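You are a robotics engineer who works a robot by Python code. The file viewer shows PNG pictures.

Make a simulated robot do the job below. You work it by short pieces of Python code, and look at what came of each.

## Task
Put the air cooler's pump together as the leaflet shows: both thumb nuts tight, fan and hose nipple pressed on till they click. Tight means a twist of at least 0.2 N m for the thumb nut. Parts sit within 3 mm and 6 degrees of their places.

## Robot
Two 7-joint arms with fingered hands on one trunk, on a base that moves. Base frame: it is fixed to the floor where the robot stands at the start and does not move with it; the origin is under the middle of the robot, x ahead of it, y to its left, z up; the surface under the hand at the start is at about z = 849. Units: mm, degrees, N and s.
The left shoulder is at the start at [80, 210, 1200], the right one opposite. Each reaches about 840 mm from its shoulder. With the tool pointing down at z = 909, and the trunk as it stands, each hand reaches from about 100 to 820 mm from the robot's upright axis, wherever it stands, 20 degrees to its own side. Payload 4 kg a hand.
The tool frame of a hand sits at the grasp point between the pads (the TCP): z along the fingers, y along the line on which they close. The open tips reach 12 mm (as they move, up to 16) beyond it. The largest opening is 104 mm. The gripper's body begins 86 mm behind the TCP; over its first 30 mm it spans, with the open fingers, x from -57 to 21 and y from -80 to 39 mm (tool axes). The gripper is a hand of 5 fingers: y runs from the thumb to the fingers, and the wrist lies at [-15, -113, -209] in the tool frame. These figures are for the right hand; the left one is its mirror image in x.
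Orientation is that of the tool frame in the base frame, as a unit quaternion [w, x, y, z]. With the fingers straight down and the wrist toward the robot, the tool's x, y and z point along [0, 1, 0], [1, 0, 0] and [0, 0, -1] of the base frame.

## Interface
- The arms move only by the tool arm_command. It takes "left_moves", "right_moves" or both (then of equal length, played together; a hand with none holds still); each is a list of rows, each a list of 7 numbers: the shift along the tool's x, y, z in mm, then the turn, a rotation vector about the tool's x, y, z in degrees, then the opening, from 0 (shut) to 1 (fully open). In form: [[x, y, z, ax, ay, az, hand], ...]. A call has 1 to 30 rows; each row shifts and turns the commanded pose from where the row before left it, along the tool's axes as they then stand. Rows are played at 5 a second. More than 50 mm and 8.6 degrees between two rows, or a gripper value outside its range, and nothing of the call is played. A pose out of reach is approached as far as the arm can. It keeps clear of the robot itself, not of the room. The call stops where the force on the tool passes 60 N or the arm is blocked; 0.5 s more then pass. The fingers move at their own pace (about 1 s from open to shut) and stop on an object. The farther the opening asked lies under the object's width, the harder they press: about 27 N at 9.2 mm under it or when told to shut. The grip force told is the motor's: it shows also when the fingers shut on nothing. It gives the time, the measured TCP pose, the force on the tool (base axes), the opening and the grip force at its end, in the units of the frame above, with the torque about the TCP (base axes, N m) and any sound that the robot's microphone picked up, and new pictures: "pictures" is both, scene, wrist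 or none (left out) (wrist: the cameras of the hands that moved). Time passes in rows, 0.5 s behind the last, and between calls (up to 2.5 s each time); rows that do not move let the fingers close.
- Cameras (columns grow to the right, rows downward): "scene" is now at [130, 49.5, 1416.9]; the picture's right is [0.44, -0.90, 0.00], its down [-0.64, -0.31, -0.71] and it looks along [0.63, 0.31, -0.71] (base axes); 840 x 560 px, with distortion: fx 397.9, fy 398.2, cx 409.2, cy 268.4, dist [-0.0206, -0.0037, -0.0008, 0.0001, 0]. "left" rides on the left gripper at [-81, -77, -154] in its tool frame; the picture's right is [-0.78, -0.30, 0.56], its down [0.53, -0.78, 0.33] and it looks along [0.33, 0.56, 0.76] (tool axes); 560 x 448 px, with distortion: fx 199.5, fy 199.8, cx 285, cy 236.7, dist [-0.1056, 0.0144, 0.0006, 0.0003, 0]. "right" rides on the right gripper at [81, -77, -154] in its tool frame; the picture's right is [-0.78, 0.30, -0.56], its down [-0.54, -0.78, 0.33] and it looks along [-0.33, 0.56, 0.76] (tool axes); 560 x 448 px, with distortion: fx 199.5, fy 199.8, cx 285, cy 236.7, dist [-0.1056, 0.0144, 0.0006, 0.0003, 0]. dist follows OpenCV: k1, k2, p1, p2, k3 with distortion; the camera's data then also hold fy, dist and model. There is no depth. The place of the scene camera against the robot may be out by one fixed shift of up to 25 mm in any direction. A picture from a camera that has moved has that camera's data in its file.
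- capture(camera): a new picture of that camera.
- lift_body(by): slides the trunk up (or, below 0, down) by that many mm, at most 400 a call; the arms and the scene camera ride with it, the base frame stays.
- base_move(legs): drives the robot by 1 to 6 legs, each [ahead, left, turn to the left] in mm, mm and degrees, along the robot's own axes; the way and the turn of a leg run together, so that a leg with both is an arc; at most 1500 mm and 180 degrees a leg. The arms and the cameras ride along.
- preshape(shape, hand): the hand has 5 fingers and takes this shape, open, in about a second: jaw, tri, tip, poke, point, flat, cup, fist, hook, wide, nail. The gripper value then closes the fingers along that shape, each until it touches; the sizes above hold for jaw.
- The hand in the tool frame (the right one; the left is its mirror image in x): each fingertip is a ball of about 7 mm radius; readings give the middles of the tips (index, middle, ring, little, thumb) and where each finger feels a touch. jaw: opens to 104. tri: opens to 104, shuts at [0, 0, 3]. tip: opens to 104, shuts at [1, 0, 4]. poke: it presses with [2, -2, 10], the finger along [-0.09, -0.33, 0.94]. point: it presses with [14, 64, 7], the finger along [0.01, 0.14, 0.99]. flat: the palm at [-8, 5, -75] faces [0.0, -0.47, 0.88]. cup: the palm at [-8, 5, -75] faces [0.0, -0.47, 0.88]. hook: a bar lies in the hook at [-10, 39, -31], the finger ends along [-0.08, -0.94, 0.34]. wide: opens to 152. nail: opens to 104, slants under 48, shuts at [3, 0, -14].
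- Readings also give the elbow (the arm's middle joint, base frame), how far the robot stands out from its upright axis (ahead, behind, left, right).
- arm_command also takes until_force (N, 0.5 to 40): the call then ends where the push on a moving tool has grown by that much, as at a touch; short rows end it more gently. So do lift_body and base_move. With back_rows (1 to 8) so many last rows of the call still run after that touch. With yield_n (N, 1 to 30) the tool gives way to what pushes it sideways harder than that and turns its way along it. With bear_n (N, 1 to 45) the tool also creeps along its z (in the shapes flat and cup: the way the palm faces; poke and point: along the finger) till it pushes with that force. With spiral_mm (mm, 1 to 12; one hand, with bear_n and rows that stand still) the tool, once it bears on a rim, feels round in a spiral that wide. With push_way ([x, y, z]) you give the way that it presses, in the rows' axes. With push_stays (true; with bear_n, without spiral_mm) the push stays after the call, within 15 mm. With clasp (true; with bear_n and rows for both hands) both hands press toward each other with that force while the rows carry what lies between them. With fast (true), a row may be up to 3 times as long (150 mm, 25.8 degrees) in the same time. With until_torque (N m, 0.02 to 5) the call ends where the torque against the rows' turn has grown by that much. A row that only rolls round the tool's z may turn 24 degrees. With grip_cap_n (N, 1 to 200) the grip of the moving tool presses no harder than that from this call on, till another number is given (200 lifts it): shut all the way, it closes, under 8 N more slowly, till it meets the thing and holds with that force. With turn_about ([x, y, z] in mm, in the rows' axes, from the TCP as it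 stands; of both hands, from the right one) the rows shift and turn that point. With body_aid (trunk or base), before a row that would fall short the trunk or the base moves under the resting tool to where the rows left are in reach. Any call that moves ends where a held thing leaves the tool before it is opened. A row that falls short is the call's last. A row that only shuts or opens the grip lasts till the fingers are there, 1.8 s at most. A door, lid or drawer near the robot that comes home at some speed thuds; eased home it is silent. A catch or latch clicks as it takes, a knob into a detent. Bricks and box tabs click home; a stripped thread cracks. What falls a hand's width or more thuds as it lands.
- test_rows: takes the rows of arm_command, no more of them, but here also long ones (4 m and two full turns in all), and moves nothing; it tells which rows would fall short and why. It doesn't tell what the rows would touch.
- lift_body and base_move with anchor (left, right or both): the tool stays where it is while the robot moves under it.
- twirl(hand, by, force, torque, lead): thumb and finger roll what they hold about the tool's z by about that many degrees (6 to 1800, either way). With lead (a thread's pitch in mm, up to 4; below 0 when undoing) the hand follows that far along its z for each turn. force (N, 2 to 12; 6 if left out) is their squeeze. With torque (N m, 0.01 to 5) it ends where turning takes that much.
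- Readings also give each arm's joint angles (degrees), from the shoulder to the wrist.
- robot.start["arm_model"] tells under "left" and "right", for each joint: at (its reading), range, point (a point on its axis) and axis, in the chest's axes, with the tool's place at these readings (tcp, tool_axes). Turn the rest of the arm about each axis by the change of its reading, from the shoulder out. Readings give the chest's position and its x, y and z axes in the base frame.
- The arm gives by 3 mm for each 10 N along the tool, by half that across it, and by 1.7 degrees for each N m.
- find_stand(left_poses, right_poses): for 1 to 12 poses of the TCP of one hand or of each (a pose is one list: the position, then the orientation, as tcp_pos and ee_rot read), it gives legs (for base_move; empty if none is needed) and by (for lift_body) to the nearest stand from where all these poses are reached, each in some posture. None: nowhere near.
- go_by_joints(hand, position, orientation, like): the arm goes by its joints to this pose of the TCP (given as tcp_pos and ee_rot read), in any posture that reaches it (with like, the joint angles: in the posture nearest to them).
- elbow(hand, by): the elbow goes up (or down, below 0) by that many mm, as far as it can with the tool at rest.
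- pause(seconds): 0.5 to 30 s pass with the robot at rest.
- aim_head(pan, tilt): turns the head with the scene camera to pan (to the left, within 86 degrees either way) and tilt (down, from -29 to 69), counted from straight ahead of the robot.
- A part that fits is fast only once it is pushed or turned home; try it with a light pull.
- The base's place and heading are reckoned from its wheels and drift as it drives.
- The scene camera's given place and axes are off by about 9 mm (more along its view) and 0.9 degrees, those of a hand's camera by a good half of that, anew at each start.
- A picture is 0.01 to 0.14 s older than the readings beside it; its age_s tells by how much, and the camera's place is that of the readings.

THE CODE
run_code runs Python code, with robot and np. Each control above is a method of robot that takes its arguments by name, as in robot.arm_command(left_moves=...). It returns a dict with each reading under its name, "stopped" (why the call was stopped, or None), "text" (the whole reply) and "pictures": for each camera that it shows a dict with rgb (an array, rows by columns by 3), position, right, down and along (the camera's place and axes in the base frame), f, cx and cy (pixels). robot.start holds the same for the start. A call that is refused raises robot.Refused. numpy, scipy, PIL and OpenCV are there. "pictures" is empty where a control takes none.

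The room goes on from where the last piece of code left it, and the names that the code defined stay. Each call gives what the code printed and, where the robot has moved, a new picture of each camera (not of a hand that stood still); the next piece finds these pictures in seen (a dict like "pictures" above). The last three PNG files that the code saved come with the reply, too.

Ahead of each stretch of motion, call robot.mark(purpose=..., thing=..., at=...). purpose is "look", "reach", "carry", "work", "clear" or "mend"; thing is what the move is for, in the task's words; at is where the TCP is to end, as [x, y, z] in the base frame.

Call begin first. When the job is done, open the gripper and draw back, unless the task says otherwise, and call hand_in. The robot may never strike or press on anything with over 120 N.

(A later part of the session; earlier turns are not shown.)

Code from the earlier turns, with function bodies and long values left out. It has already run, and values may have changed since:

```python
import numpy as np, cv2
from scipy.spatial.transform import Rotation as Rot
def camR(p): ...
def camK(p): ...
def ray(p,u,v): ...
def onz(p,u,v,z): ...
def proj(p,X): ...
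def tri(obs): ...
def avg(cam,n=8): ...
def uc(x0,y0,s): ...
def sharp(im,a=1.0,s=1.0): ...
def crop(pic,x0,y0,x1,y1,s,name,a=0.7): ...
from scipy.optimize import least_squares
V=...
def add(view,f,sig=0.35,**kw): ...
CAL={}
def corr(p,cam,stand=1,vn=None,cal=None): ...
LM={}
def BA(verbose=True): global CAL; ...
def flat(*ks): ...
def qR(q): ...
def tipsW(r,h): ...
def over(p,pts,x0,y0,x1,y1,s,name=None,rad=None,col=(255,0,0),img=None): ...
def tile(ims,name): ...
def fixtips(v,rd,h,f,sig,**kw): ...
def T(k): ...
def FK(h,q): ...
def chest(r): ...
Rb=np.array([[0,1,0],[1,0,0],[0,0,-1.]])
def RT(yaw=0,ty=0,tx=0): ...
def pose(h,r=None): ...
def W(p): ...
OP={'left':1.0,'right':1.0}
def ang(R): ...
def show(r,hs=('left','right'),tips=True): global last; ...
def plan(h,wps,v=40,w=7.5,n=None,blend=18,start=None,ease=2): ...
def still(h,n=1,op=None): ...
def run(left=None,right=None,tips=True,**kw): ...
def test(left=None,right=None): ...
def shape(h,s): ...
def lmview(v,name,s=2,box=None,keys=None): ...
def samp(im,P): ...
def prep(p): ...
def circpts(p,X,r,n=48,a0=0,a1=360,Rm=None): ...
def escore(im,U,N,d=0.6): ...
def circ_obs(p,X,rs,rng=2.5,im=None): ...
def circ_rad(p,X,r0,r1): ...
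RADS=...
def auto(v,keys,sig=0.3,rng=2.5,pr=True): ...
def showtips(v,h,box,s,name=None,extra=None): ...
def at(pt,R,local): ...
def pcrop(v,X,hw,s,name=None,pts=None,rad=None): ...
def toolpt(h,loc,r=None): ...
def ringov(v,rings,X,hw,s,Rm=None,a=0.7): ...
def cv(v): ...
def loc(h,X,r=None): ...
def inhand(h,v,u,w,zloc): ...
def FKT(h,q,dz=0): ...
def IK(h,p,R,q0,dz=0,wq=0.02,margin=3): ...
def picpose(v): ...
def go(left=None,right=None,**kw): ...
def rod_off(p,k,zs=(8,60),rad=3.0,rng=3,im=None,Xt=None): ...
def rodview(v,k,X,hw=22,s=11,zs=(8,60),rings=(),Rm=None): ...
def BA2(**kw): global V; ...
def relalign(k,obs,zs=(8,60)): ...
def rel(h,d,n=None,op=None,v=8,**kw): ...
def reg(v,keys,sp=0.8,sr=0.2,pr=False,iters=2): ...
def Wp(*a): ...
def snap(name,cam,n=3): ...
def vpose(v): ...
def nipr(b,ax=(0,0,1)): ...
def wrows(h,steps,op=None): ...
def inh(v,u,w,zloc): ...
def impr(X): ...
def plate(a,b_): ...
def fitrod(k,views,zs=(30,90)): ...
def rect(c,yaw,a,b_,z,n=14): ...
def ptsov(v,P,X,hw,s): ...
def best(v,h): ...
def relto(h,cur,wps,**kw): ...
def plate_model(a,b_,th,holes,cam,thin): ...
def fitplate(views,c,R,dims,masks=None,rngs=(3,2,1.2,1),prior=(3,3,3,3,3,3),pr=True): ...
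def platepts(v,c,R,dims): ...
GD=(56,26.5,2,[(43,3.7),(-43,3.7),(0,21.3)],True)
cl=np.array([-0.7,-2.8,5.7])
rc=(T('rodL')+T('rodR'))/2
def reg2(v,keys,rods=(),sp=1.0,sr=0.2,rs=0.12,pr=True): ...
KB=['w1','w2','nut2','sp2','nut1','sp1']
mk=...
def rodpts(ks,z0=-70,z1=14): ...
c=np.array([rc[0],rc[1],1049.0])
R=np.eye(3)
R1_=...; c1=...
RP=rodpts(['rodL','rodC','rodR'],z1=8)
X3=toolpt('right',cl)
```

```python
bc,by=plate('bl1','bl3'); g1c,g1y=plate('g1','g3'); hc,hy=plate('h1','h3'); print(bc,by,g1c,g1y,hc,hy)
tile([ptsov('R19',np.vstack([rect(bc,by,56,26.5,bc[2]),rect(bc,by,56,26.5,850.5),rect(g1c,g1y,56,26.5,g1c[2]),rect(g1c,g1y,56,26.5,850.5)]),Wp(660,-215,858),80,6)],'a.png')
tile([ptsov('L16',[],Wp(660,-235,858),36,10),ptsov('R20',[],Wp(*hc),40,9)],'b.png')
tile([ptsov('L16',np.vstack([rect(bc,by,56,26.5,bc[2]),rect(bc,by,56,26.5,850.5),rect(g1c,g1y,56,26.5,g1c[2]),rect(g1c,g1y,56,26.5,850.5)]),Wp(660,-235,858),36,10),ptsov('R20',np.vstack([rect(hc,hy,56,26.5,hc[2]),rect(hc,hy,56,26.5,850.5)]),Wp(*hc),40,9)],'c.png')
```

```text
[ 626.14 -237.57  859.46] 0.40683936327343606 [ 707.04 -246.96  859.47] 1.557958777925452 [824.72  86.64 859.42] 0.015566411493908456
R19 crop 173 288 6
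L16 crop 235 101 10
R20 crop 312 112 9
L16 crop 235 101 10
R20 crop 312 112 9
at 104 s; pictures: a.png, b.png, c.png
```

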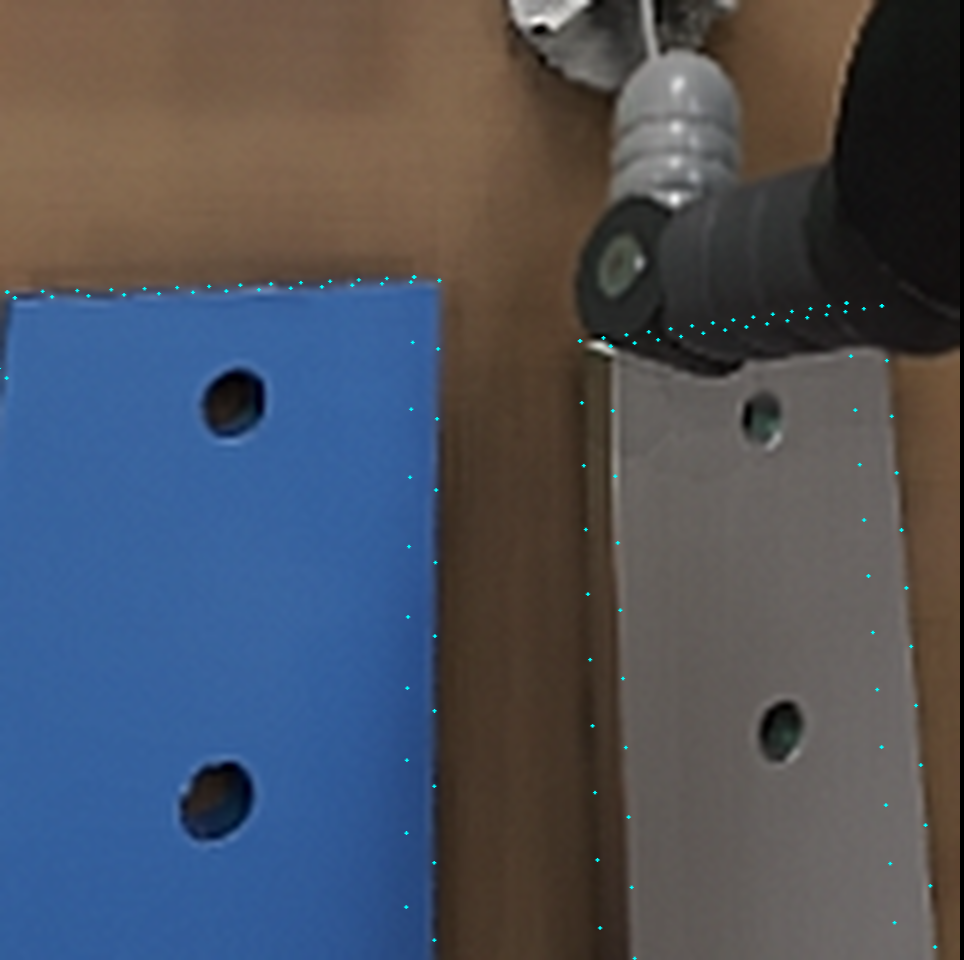

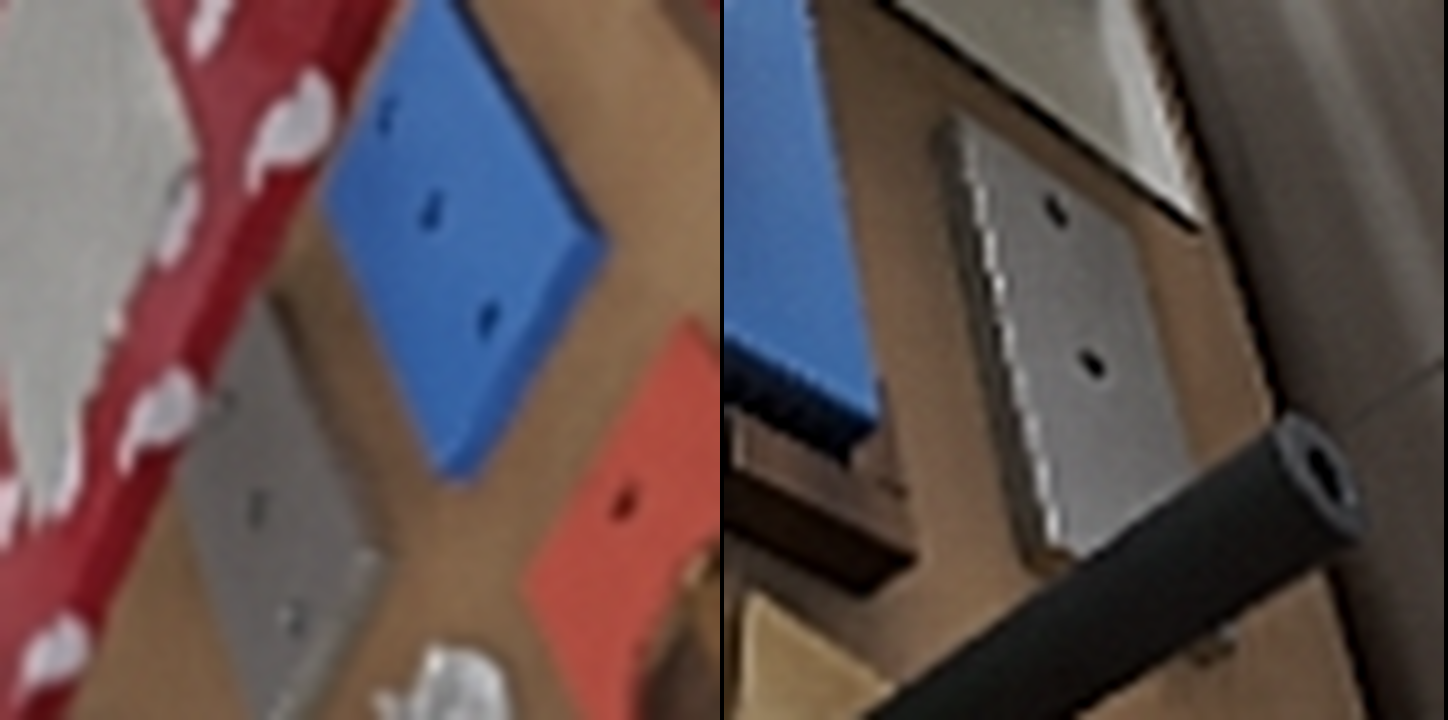

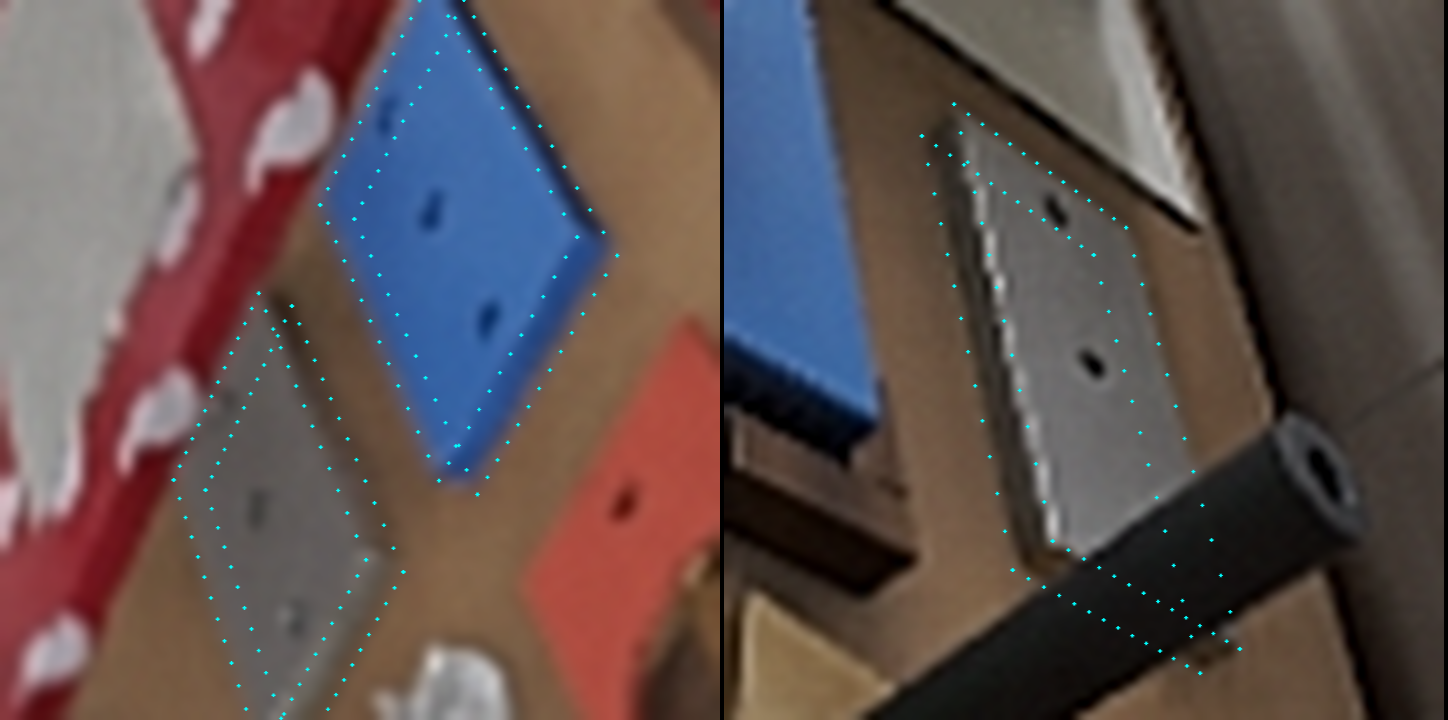

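```python
p0,R0_=pose('right')
robot.mark(purpose="clear",thing="gasket",at=W(p0+[0,0,80]))
r=go(right=still('right',1,64)+still('right',1,64),tips=False)
Rg=RT(by); hov=np.array([bc[0],bc[1],890])
rows=plan('right',[(p0+[0,0,84],R0_,64),((655,-30,1075),RT(by,0,2),64),((bc[0],bc[1]+10,960),Rg,66),(hov,Rg,66)],v=40,blend=20)
robot.mark(purpose="reach",thing="blue cover plate",at=W(hov))
r=go(right=rows,tips=False)
snap('R34','right',3); snap('L34','left',2); snap('S34','scene',2)
Xc=Wp(685.3,86.4,888.5); P=rect([685.3,86.4],0,56,26.5,888.5)
reg('R34',['bl1','purple','g1','tube1','tube2']); print(vpose('R34')[0]-hov,ang(vpose('R34')[1]))
CAL['L34']=CAL['L32']; CAL['S34']=CAL['S32']
tile([ptsov('L34',P,Xc,40,8),ptsov('S34',P,Xc,40,8)],'a.png')
tile([ptsov('R34',rect(bc,by,56,26.5,bc[2]),Wp(*bc),64,6),ptsov('R34',P,Xc,48,8)],'b.png')
```

```text
t=106.2 stopped=None
right T [690.57  84.87 995.8 ] yaw,ty,tx [0.62 0.1  6.33] F [-0.92 -0.19 -0.6 ] M [-0.02  0.04 -0.01] open 63.7 grip 0.1 tri
  >> left_mean force: [-0.11, -0.14, 0.03]
  >> right_mean force: [-0.08, 0.19, -0.17]
  >> right joints allow a turn about the tool's z of: [50.0, -170.0]
  >> heard: thud
t=109.7 stopped=None
right T [ 625.78 -235.16  890.7 ] yaw,ty,tx [0.33 0.09 0.07] F [ 0.33  0.3  -0.3 ] M [ 0.02 -0.01  0.02] open 65.9 grip 0.0 tri
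  >> right joints allow a turn about the tool's z of: [80.0, -30.0]
R34 reg [-1.93  0.34  1.15  0.15  0.02  0.15] med 0.08 []
[-1.74  2.34  0.34] [0.43 0.14 0.01]
L34 crop 317 126 8
S34 crop 354 288 8
R34 crop 208 218 6
R34 crop 0 0 8
at 110 s; pictures: scene, right, a.png, b.png
```

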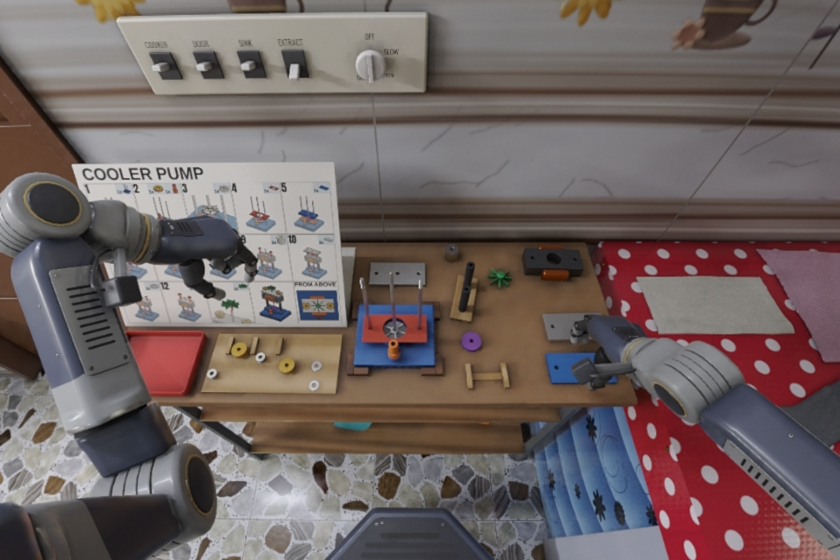

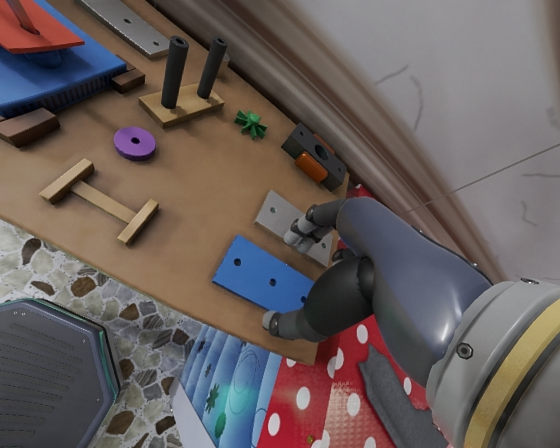

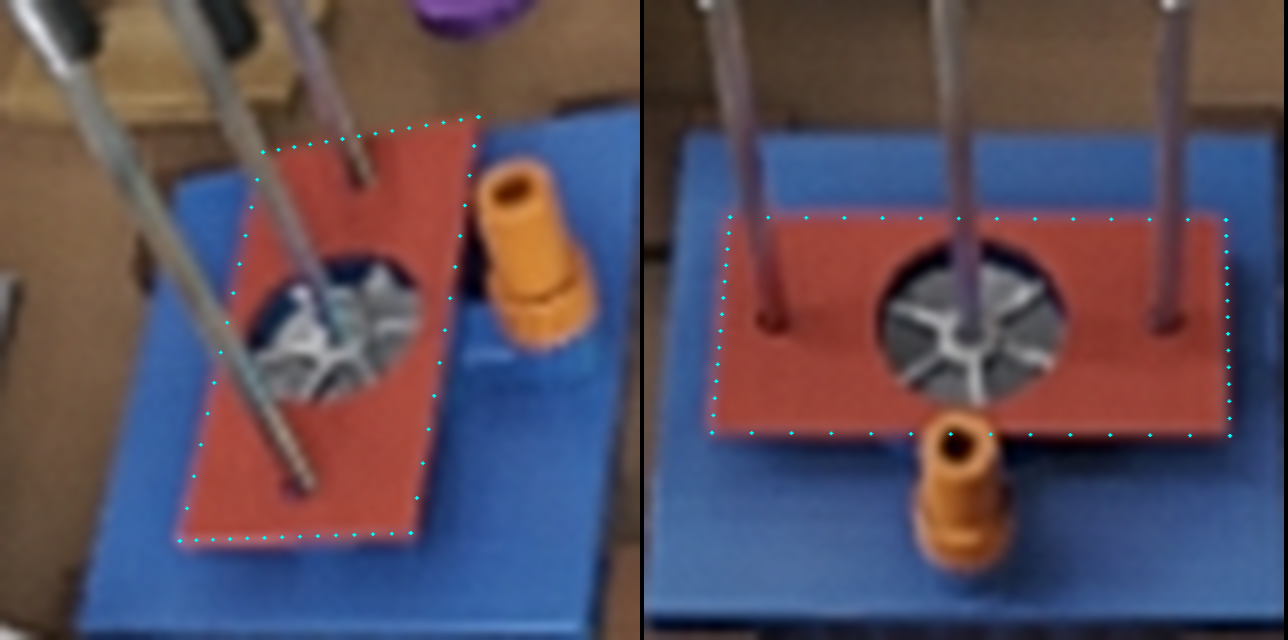

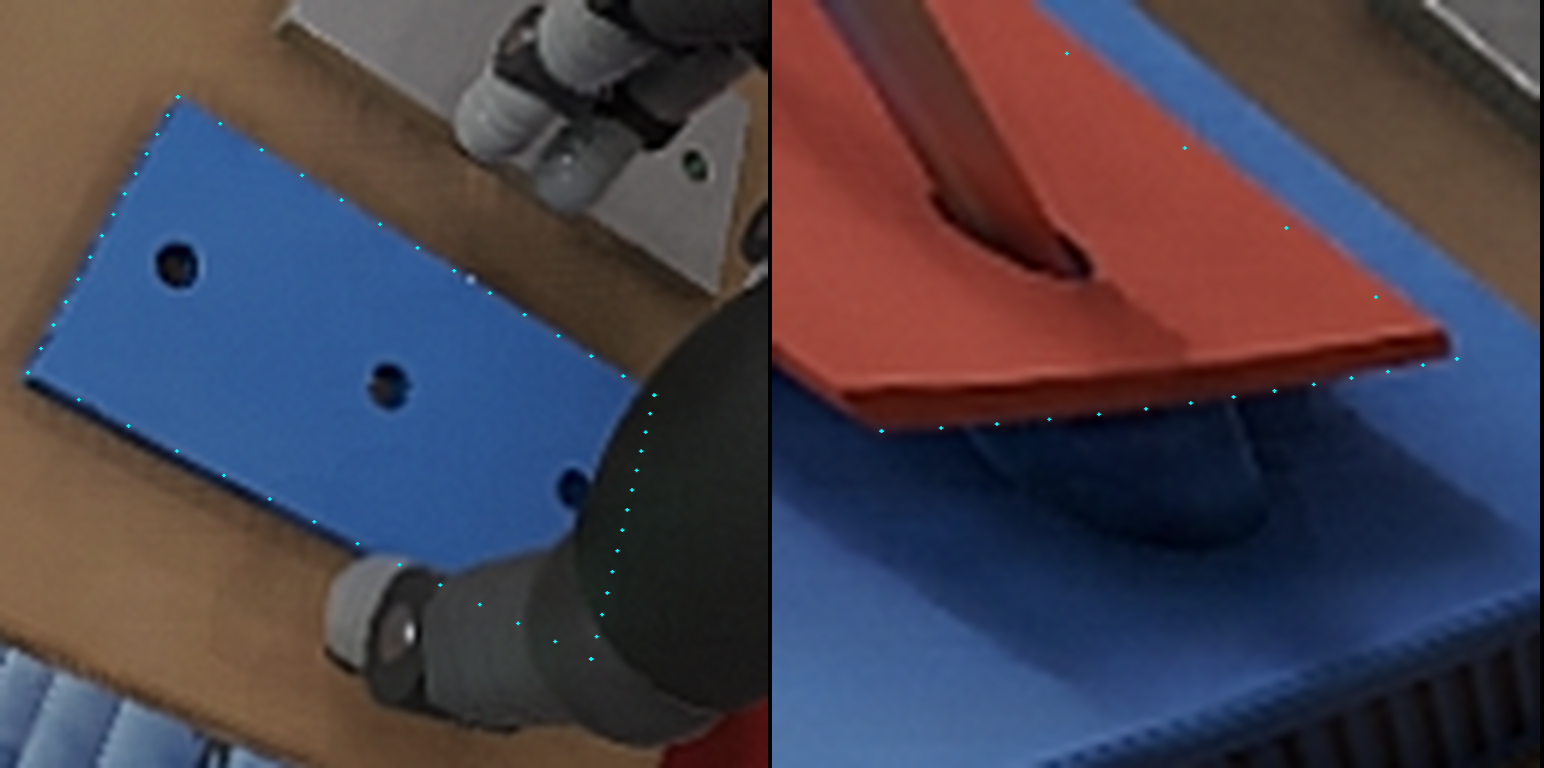

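```python
tg=np.array([bc[0],bc[1],866.5])
robot.mark(purpose="reach",thing="blue cover plate",at=W(tg-[0,0,4]))
r=go(right=relto('right',best('R34','right'),[(tg+[0,0,12],Rg,63),(tg,Rg,62)],v=10,blend=4),tips=False)
r=go(right=still('right',4),bear_n=4)
snap('R35','right',2); reg('R35',['bl1','bl2','purple','g1','tube1','tube2']); print(vpose('R35')[0]-tg)
tile([ptsov('R35',rect(bc,by,56,26.5,bc[2]),Wp(*bc),64,7)],'a.png')
```

```text
t=111.1 stopped=None
right T [ 626.69 -239.88  866.  ] yaw,ty,tx [0.33 0.   0.  ] F [ 0.41 -0.05  1.1 ] M [-0.02  0.02  0.03] open 61.8 grip 0.1 tri
  >> right joints allow a turn about the tool's z of: [80.0, -30.0]
t=112.2 stopped=None
right T [ 626.4  -238.92  862.4 ] yaw,ty,tx [ 0.33  0.07 -0.09] F [ 0.11 -0.57  2.7 ] M [ 0.01  0.07 -0.01] open 61.9 grip 0.0 tri
  tips [[9.0, 38.6, 4.2], [-8.9, 38.2, 4.2], [-25.0, -7.2, -55.3], [-36.2, -8.3, -61.9], [-0.6, -39.5, 2.4]] q [97.7, 48.3, -125.1, 97.3, 18.0, -37.2, 36.6] elb [ 250.3  -379.15 1159.  ]
  >> left_mean force: [-0.03, 0.01, 0.06]
  >> right_mean force: [-0.02, -0.05, 0.56]
  >> right_touch: [-, [-11.3, 37.8, 11.7], -, -, [4.1, -44.0, 12.4]]
  >> right joints allow a turn about the tool's z of: [80.0, -30.0]
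R35 reg [-1.39  0.75  0.23  0.05  0.    0.07] med 0.17 []
[-0.36  0.18 -4.16]
R35 crop 221 213 7
at 112 s; pictures: scene, right, a.png
```

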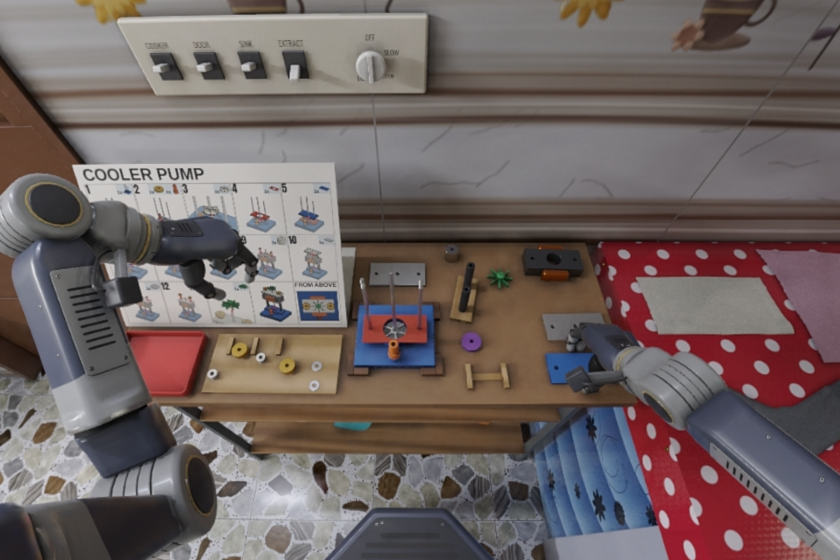

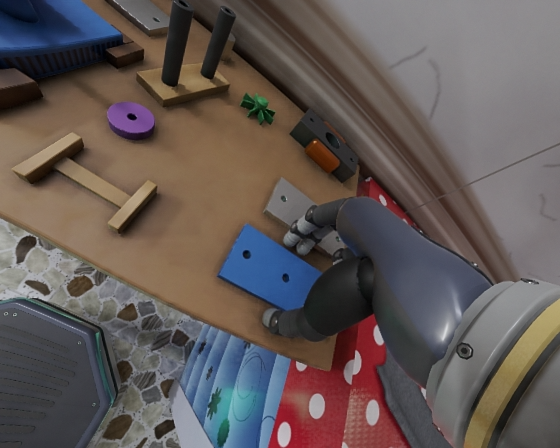

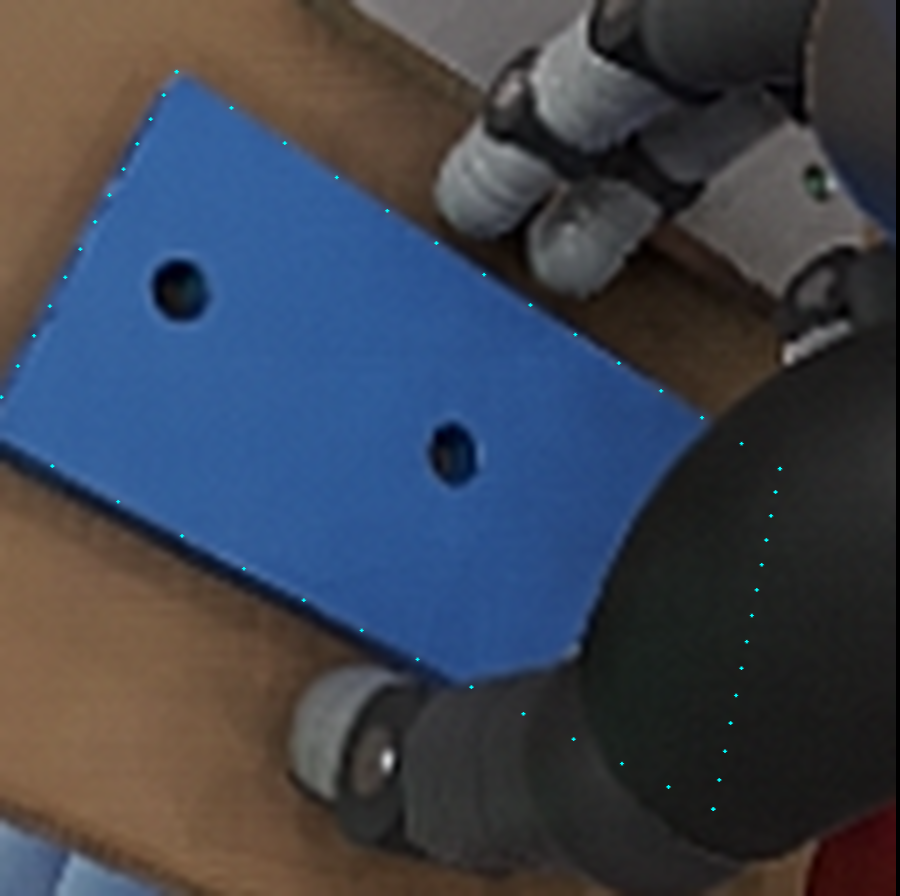

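```python
r=go(right=still('right',1,25),bear_n=4,grip_cap_n=7)
snap('R36','right',1)
robot.mark(purpose="carry",thing="blue cover plate",at=W(pose('right')[0]+[0,0,20]))
r=go(right=wrows('right',[(0,0,3),(0,0,5),(0,0,6),(0,0,6)]))
snap('R37','right',2)
tile([crop(V[v][0],210,210,340,340,6,None) for v in ('R36','R37')],'a.png')
```

```text
t=112.9 stopped=None
right T [ 627.28 -239.99  861.8 ] yaw,ty,tx [ 0.42  0.04 -0.25] F [0.74 0.26 3.  ] M [-0.04 -0.    0.  ] open 51.1 grip 6.7 tri
  tips [[9.2, 28.8, 3.6], [-9.4, 28.5, 3.8], [-25.0, -7.2, -55.3], [-36.2, -8.3, -61.9], [0.0, -38.8, 2.4]] q [97.5, 48.4, -125.0, 97.3, 18.1, -37.2, 36.6] elb [ 250.3  -379.15 1159.  ]
  >> right_touch: [[11.5, 26.2, 7.6], [-11.1, 25.1, 8.2], -, -, [0.6, -34.6, 5.8]]
  >> right joints allow a turn about the tool's z of: [80.0, -30.0]
t=114.1 stopped=None
right T [ 625.29 -239.03  881.1 ] yaw,ty,tx [0.33 0.   0.  ] F [ 0.55 -0.53 -0.3 ] M [ 0.01 -0.    0.01] open 47.9 grip 7.1 tri
  tips [[9.2, 28.8, 3.6], [-9.4, 29.8, 3.8], [-25.2, -6.4, -64.3], [-36.6, -8.1, -69.4], [0.8, -34.7, 2.6]] q [97.7, 50.1, -124.1, 100.8, 19.6, -39.8, 36.6] elb [ 249.68 -385.11 1168.5 ]
  >> right_touch: [[8.9, 23.3, 4.2], [-9.2, 26.0, 3.4], -, -, [0.5, -30.3, 4.9]]
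  >> right joints allow a turn about the tool's z of: [80.0, -30.0]
at 114 s; pictures: scene, right, a.png
```

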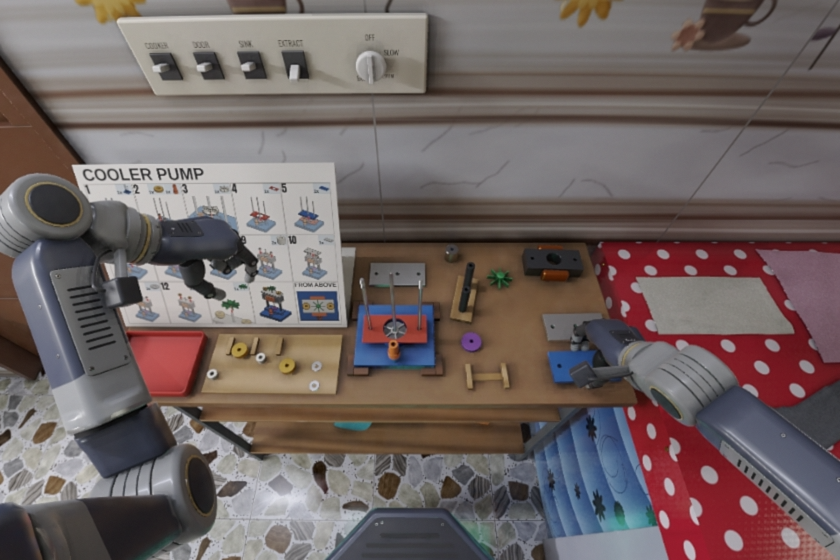

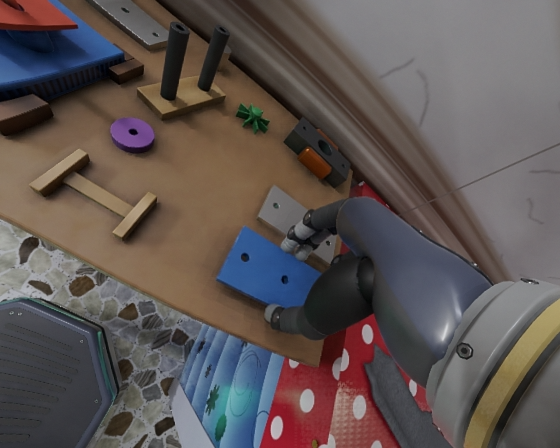

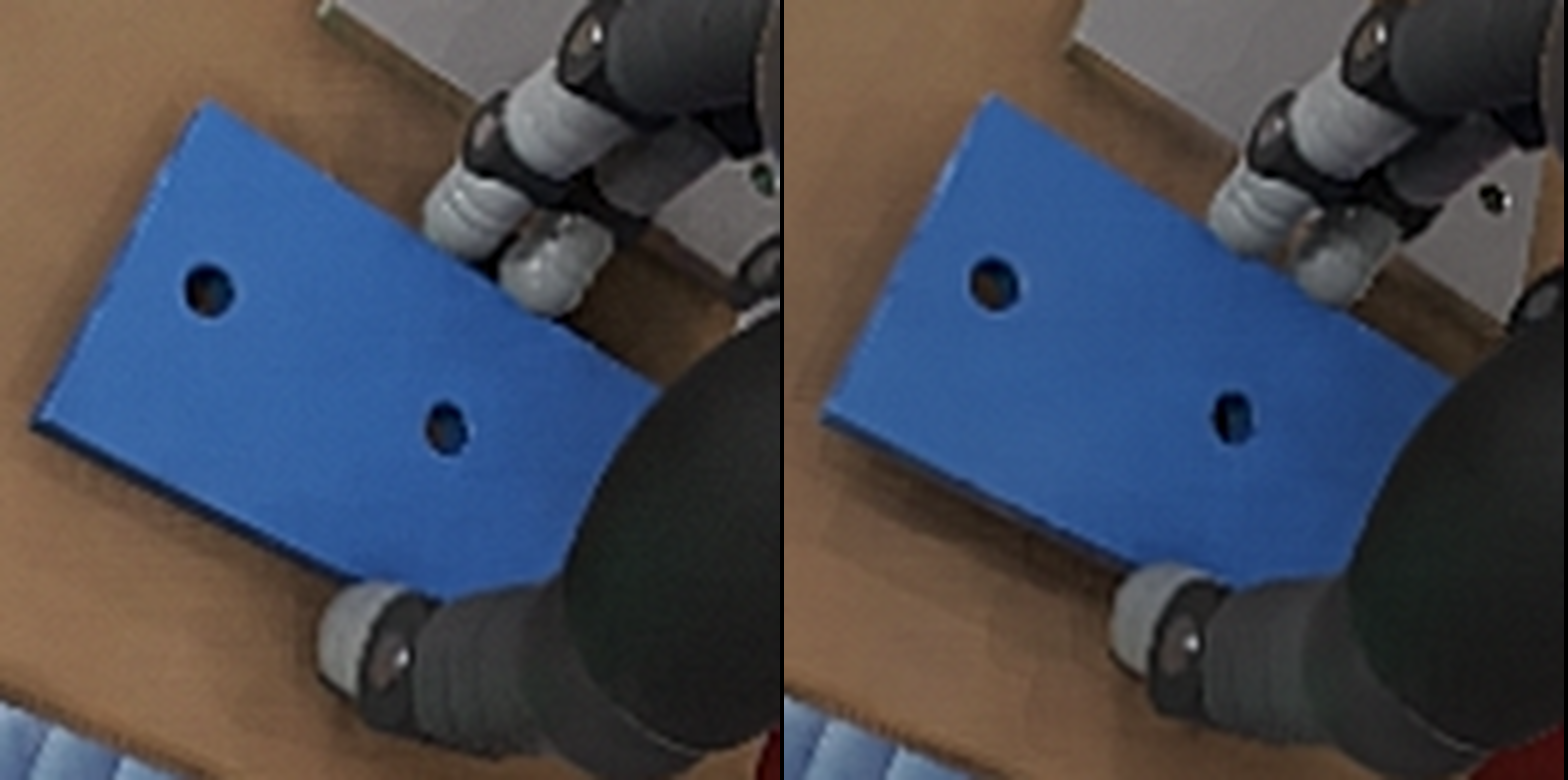

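```python
robot.mark(purpose="carry",thing="blue cover plate",at=W(pose('right')[0]+[0,14,40]))
r=go(right=wrows('right',[(0,1,6),(0,4,12),(0,6,14),(0,3,8)]))
snap('R38','right',2); snap('L38','left',2); CAL['L38']=CAL['L32']
tile([crop(V[v][0],210,210,340,340,6,None) for v in ('R37','R38')],'a.png')
CD=(56,26.5,8,[(43,3.9),(-43,3.9),(0,3.9)],False)
mR=lambda P:(P[:,1]>-18)&~((P[:,0]<-15)&(P[:,1]<14))&~((P[:,0]>24)&(P[:,1]<16))
for v in ('R35','R37','R38'):
    pv,Rv=vpose(v); c,R=fitplate([v],pv+Rv@[0,-2,3],Rv@Rb.T,CD,{v:mR},pr=False); print(v,Rv.T@(c-pv),Rot.from_matrix(Rb@Rv.T@R).as_rotvec(degrees=True))
```

```text
t=115.2 stopped=None
right T [ 627.06 -224.86  920.5 ] yaw,ty,tx [0.33 0.   0.  ] F [ 0.54  0.87 -0.2 ] M [-0.04  0.05 -0.05] open 47.9 grip 6.6 tri
  tips [[9.2, 28.8, 3.6], [-9.4, 29.8, 3.8], [-25.2, -4.4, -65.3], [-37.2, -6.0, -69.6], [0.8, -34.7, 2.6]] q [96.6, 51.7, -120.8, 108.2, 21.3, -47.4, 37.7] elb [ 254.7  -389.11 1169.4 ]
  >> right_touch: [[9.3, 24.1, 4.0], [-8.6, 25.0, 3.4], -, -, [0.2, -29.7, 5.3]]
  >> right joints allow a turn about the tool's z of: [80.0, -30.0]
R35 [-0.55  0.46  3.21] [ 0.39 -1.39  0.15]
R37 [-0.8  -0.95  4.17] [-0.88 -2.44  1.2 ]
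R38 [-0.73 -1.07  4.26] [-0.44 -2.51  1.12]
at 115 s; pictures: scene, right, a.png
```

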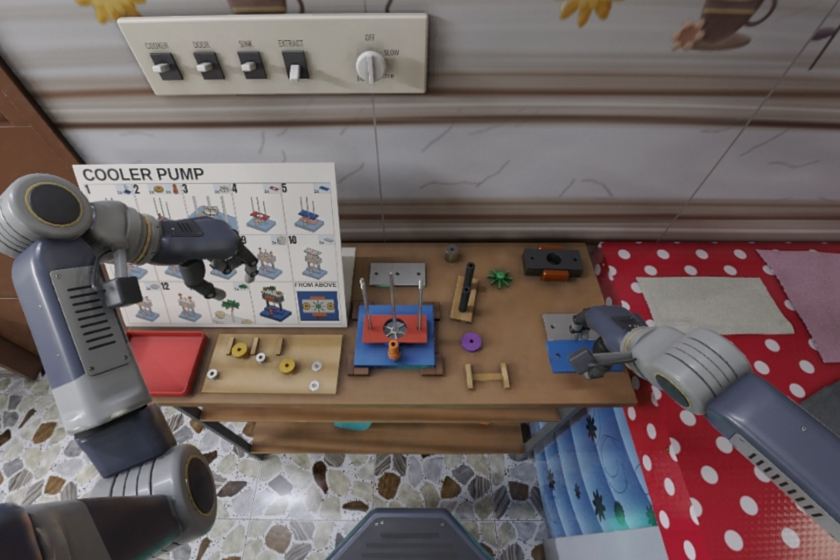

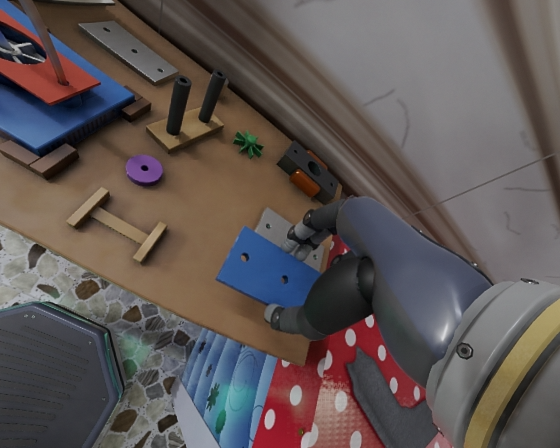

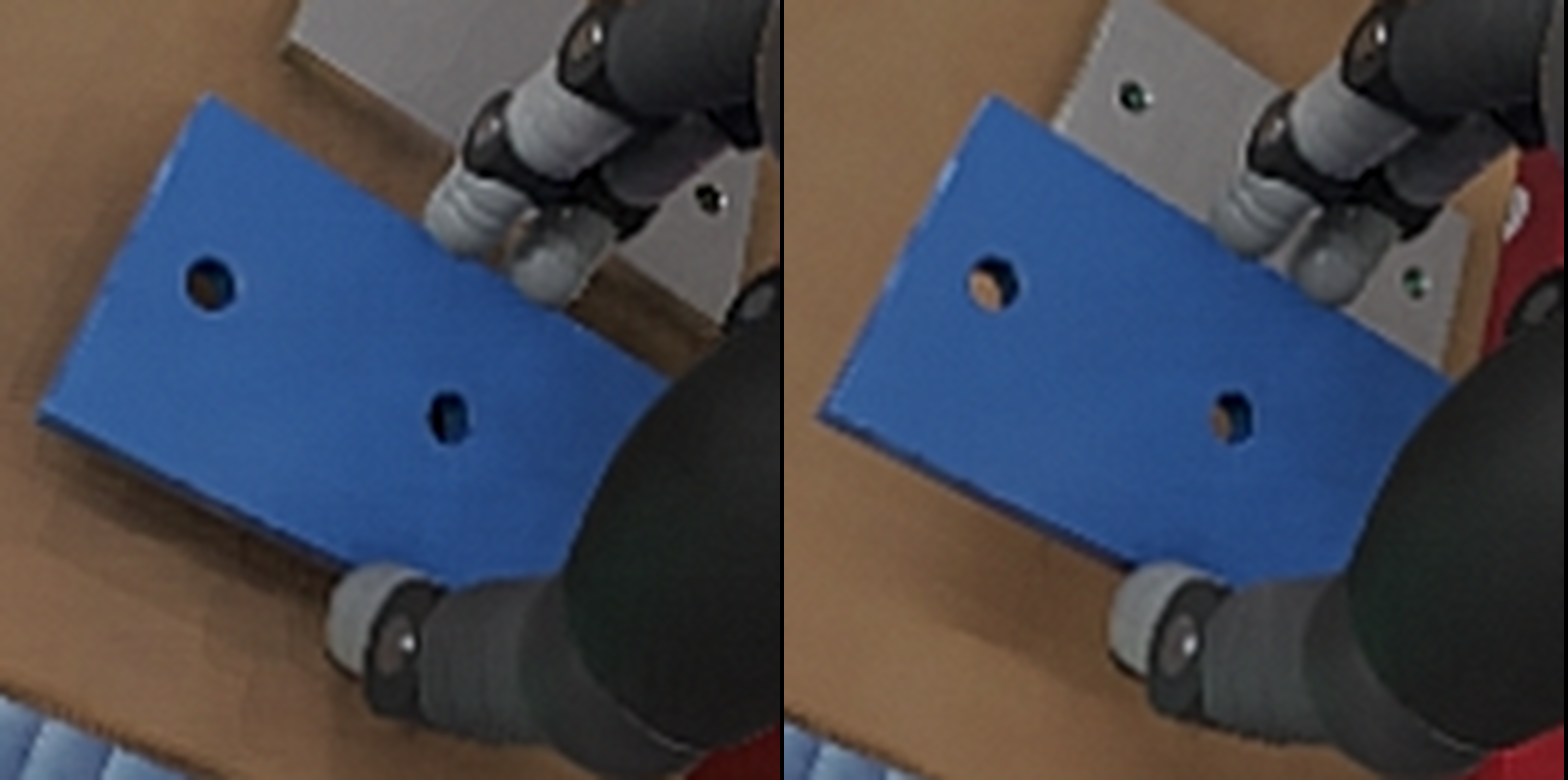

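```python
cl=np.array([-0.5,-1.1,4.0]); Rl=Rb.T@Rot.from_rotvec(np.radians([-0.8,-1.2,0.9])).as_matrix()
Rt_=Rot.from_euler('z',0.2,degrees=True).as_matrix()@Rl.T; print(ang(Rt_))
tg=at([rc[0]+0.7,rc[1]-0.8,1059.3+17],Rt_,cl)
rows=plan('right',[((640,-150,1030),None,None),((675,-40,1090),Rt_,None),(tg+[0,-22,7],Rt_,None),(tg,Rt_,None)],v=28,blend=22)
robot.mark(purpose="carry",thing="blue cover plate onto the rods",at=W(tg))
r=go(right=rows); print(pose('right')[0]-tg)
def plate_look(tag,dims,n=2,kR=('h1','purple'),kL=('purple',),zr=(30,80),zc=(50,110)):
    R_,L_,S_='R'+tag,'L'+tag,'S'+tag
    snap(R_,'right',n); snap(L_,'left',n); snap(S_,'scene',n)
    reg2(L_,KB+list(kL),[('rodL',zr),('rodC',(zc[0]+20,zc[1]+10)),('rodR',(zr[0]+35,zr[1]+30))])
    reg2(R_,KB+list(kR),[])
    reg2(S_,KB+list(kL),[('rodL',zr),('rodC',zc),('rodR',zr)])
    pv,Rv=vpose(R_); c=pv+Rv@cl; R=Rv@Rl; print('from hand camera',c-rc,Rot.from_matrix(R).as_rotvec(degrees=True))
    m={R_:mR,L_:lambda P:~((P[:,0]<2)&(P[:,1]<-2)),S_:lambda P:(np.abs(P[:,1])>23)&(P[:,0]<24)|(np.abs(P[:,1])>40)}
    for vs in ([L_,S_],[R_,L_,S_]):
        c1,R1_=fitplate(vs,c,R,dims,m); print(' holes',*[c1+R1_@[0,y,0]-T(k) for y,k in ((43,'rodL'),(0,'rodC'),(-43,'rodR'))])
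    RP=rodpts(['rodL','rodC','rodR'],z1=c1[2]-1043+4)
    tile([ptsov(S_,np.vstack([platepts(S_,c1,R1_,dims),RP]),Wp(*c1)-[0,0,10],48,8),ptsov(L_,np.vstack([platepts(L_,c1,R1_,dims),RP]),Wp(*c1)-[0,0,10],54,7)],'a.png')
    tile([ptsov(R_,np.vstack([platepts(R_,c1,R1_,dims),RP]),Wp(*c1)+Wp(0,20,-8),56,8)],'b.png')
    return c1,R1_
c1,R1_=plate_look('39',CD)
```

```text
[-0.69  0.79  1.21]
t=119.4 stopped=None
right T [ 686.47   87.04 1078.6 ] yaw,ty,tx [-0.49  0.83  1.  ] F [0.81 0.45 0.2 ] M [-0.   -0.01 -0.01] open 47.6 grip 6.5 tri
  tips [[9.2, 28.8, 3.6], [-9.4, 29.8, 3.8], [-25.2, -4.4, -65.3], [-37.2, -6.0, -69.6], [0.8, -34.7, 2.6]] q [10.1, 58.9, -75.1, 99.7, 24.3, -98.6, 73.1] elb [ 547.13 -213.09 1189.6 ]
  >> right_touch: [[8.7, 23.5, 4.1], [-8.9, 25.1, 4.6], -, -, [0.2, -29.8, 5.6]]
  >> right joints allow a turn about the tool's z of: [110.0, -220.0]
[-0.77  1.01 -1.68]
L39 reg [-1.98  0.76  0.24 -0.04  0.1   0.04] med 0.32 [] rods [ 0.01  0.11 -2.19]
R39 reg [-1.99  0.55  1.06 -0.08  0.06 -0.03] med 0.53 [('nut1', 1.0), ('sp1', 1.2)] rods []
S39 reg [ 0.29 -1.54  0.85  0.04  0.04  0.11] med 0.22 [] rods [-0.32 -0.22  0.13]
from hand camera [-2.35  1.68 30.94] [0.06 0.04 0.5 ]
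fit c [ 682.94   87.42 1074.86] rot(n,t,z) [0.21 0.05 0.47] npts [75, 61] med 0.12
 holes [-2.71  1.01 31.64] [-2.36  1.02 15.82] [-2.11  1.02 31.26]
fit c [ 682.78   87.83 1075.04] rot(n,t,z) [0.26 0.05 0.62] npts [52, 75, 59] med 0.18
 holes [-2.99  1.42 31.85] [-2.52  1.43 16.  ] [-2.16  1.43 31.4 ]
S39 crop 341 224 8
L39 crop 264 27 7
R39 crop 207 215 8
at 119 s; pictures: scene, right, a.png, b.png
```

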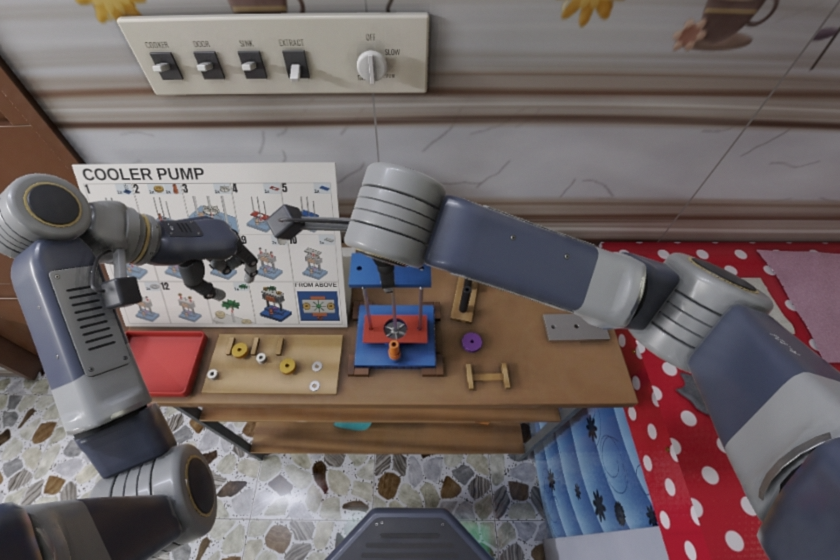

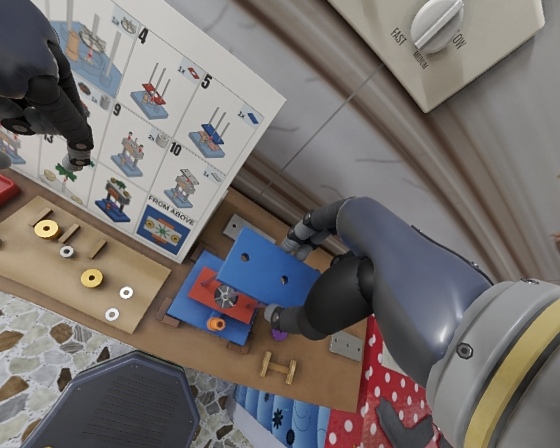

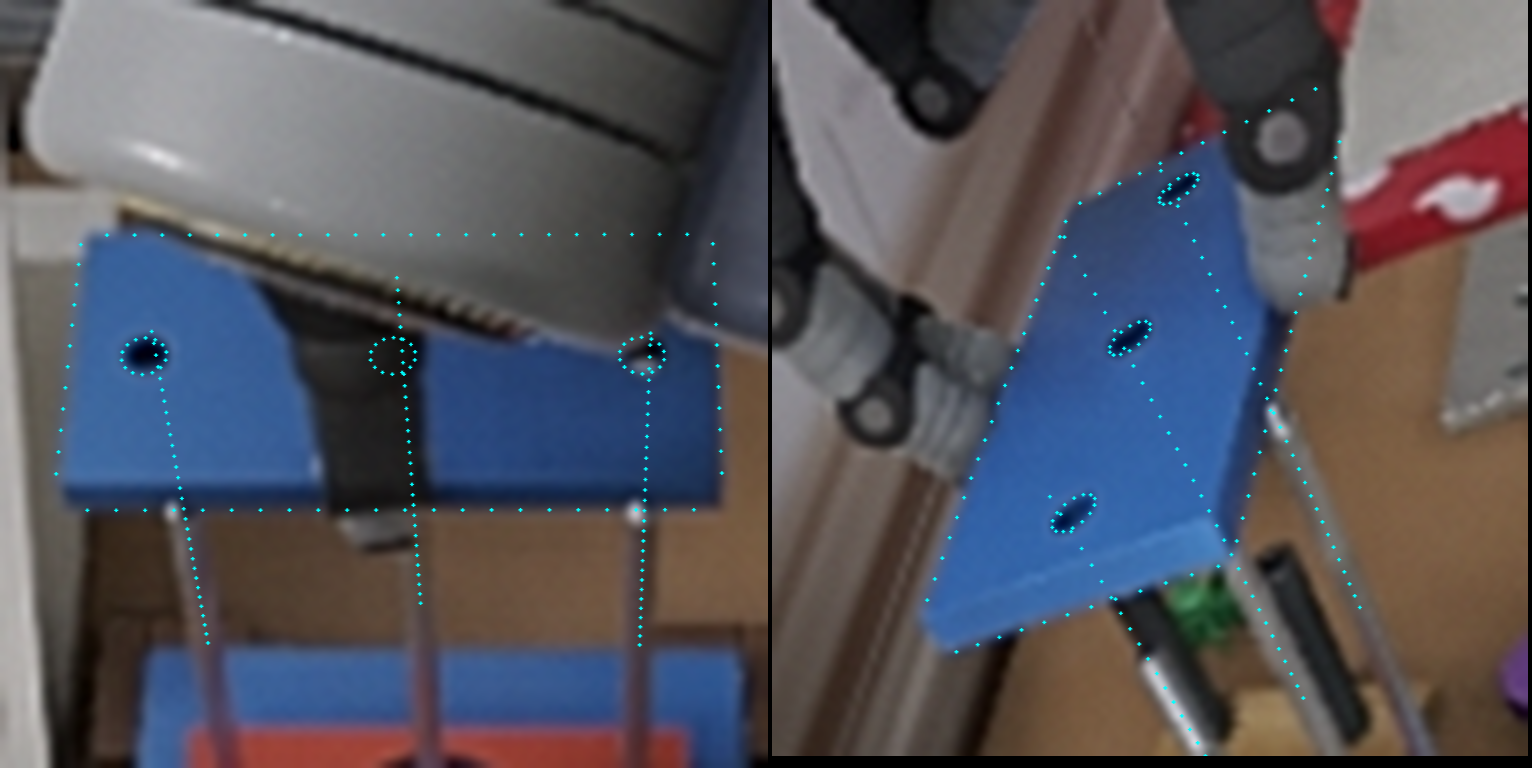

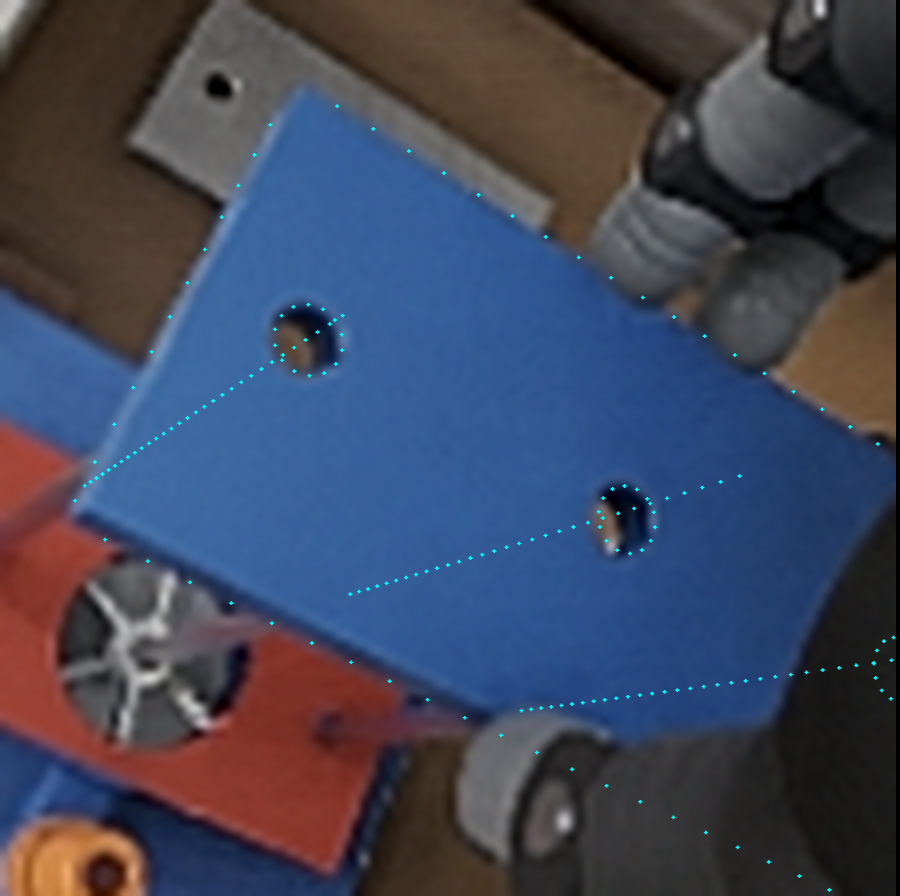

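```python
def wrows2(h,steps,op=None):
    p,R=pose(h); out=[]
    for s in steps:
        s=list(s)+[0]*(6-len(s)); out.append([*map(float,R.T@np.array(s[:3],float)),*map(float,R.T@np.array(s[3:],float)),OP[h] if op is None else op/104]); R=Rot.from_rotvec(np.radians(s[3:])).as_matrix()@R
    return out
robot.mark(purpose="carry",thing="blue cover plate onto the rods",at=W(pose('right')[0]+[2.4,-1.2,-76]))
r=go(right=wrows2('right',[(1.5,-.8,-1.5,0,0,-.25),(0.9,-.4,-2,0,0,-.2),(0,0,-2.5)]+[(0,0,-3)]*10+[(0,0,-5)]*7+[(0,0,-4)]),until_force=4)
snap('R40','right',1); snap('L40','left',1); snap('S40','scene',1)
X3=toolpt('right',cl)
tile([ptsov('S40',[],X3,44,9),ptsov('L40',[],X3,48,8)],'a.png')
```

```text
t=121.5 stopped=stopped in row 8 (right hand): the held thing left the tool; the commanded pose is now the measured one
right T [ 689.15   83.91 1061.5 ] yaw,ty,tx [-0.9   0.86  1.17] F [2.82 0.12 1.7 ] M [ 0.02 -0.01  0.04] open 30.7 grip 6.2 tri
  tips [[9.3, 21.3, 4.1], [-8.7, 20.8, 3.0], [-24.9, -5.9, -66.2], [-37.1, -5.4, -70.8], [1.5, -19.5, 2.7]] q [11.0, 56.9, -76.5, 98.5, 22.3, -96.4, 73.2] elb [ 539.8  -215.59 1181.9 ]
  >> right_touch: [[8.7, 15.1, 4.9], [-9.4, 15.6, 5.4], -, -, [1.4, -11.4, 3.7]]
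  >> right joints allow a turn about the tool's z of: [110.0, -220.0]
  >> stopped in row 8 (right hand): the held thing left the tool; the commanded pose is now the measured one
S40 crop 349 228 9
L40 crop 271 38 8
at 122 s; pictures: scene, right, a.png
```

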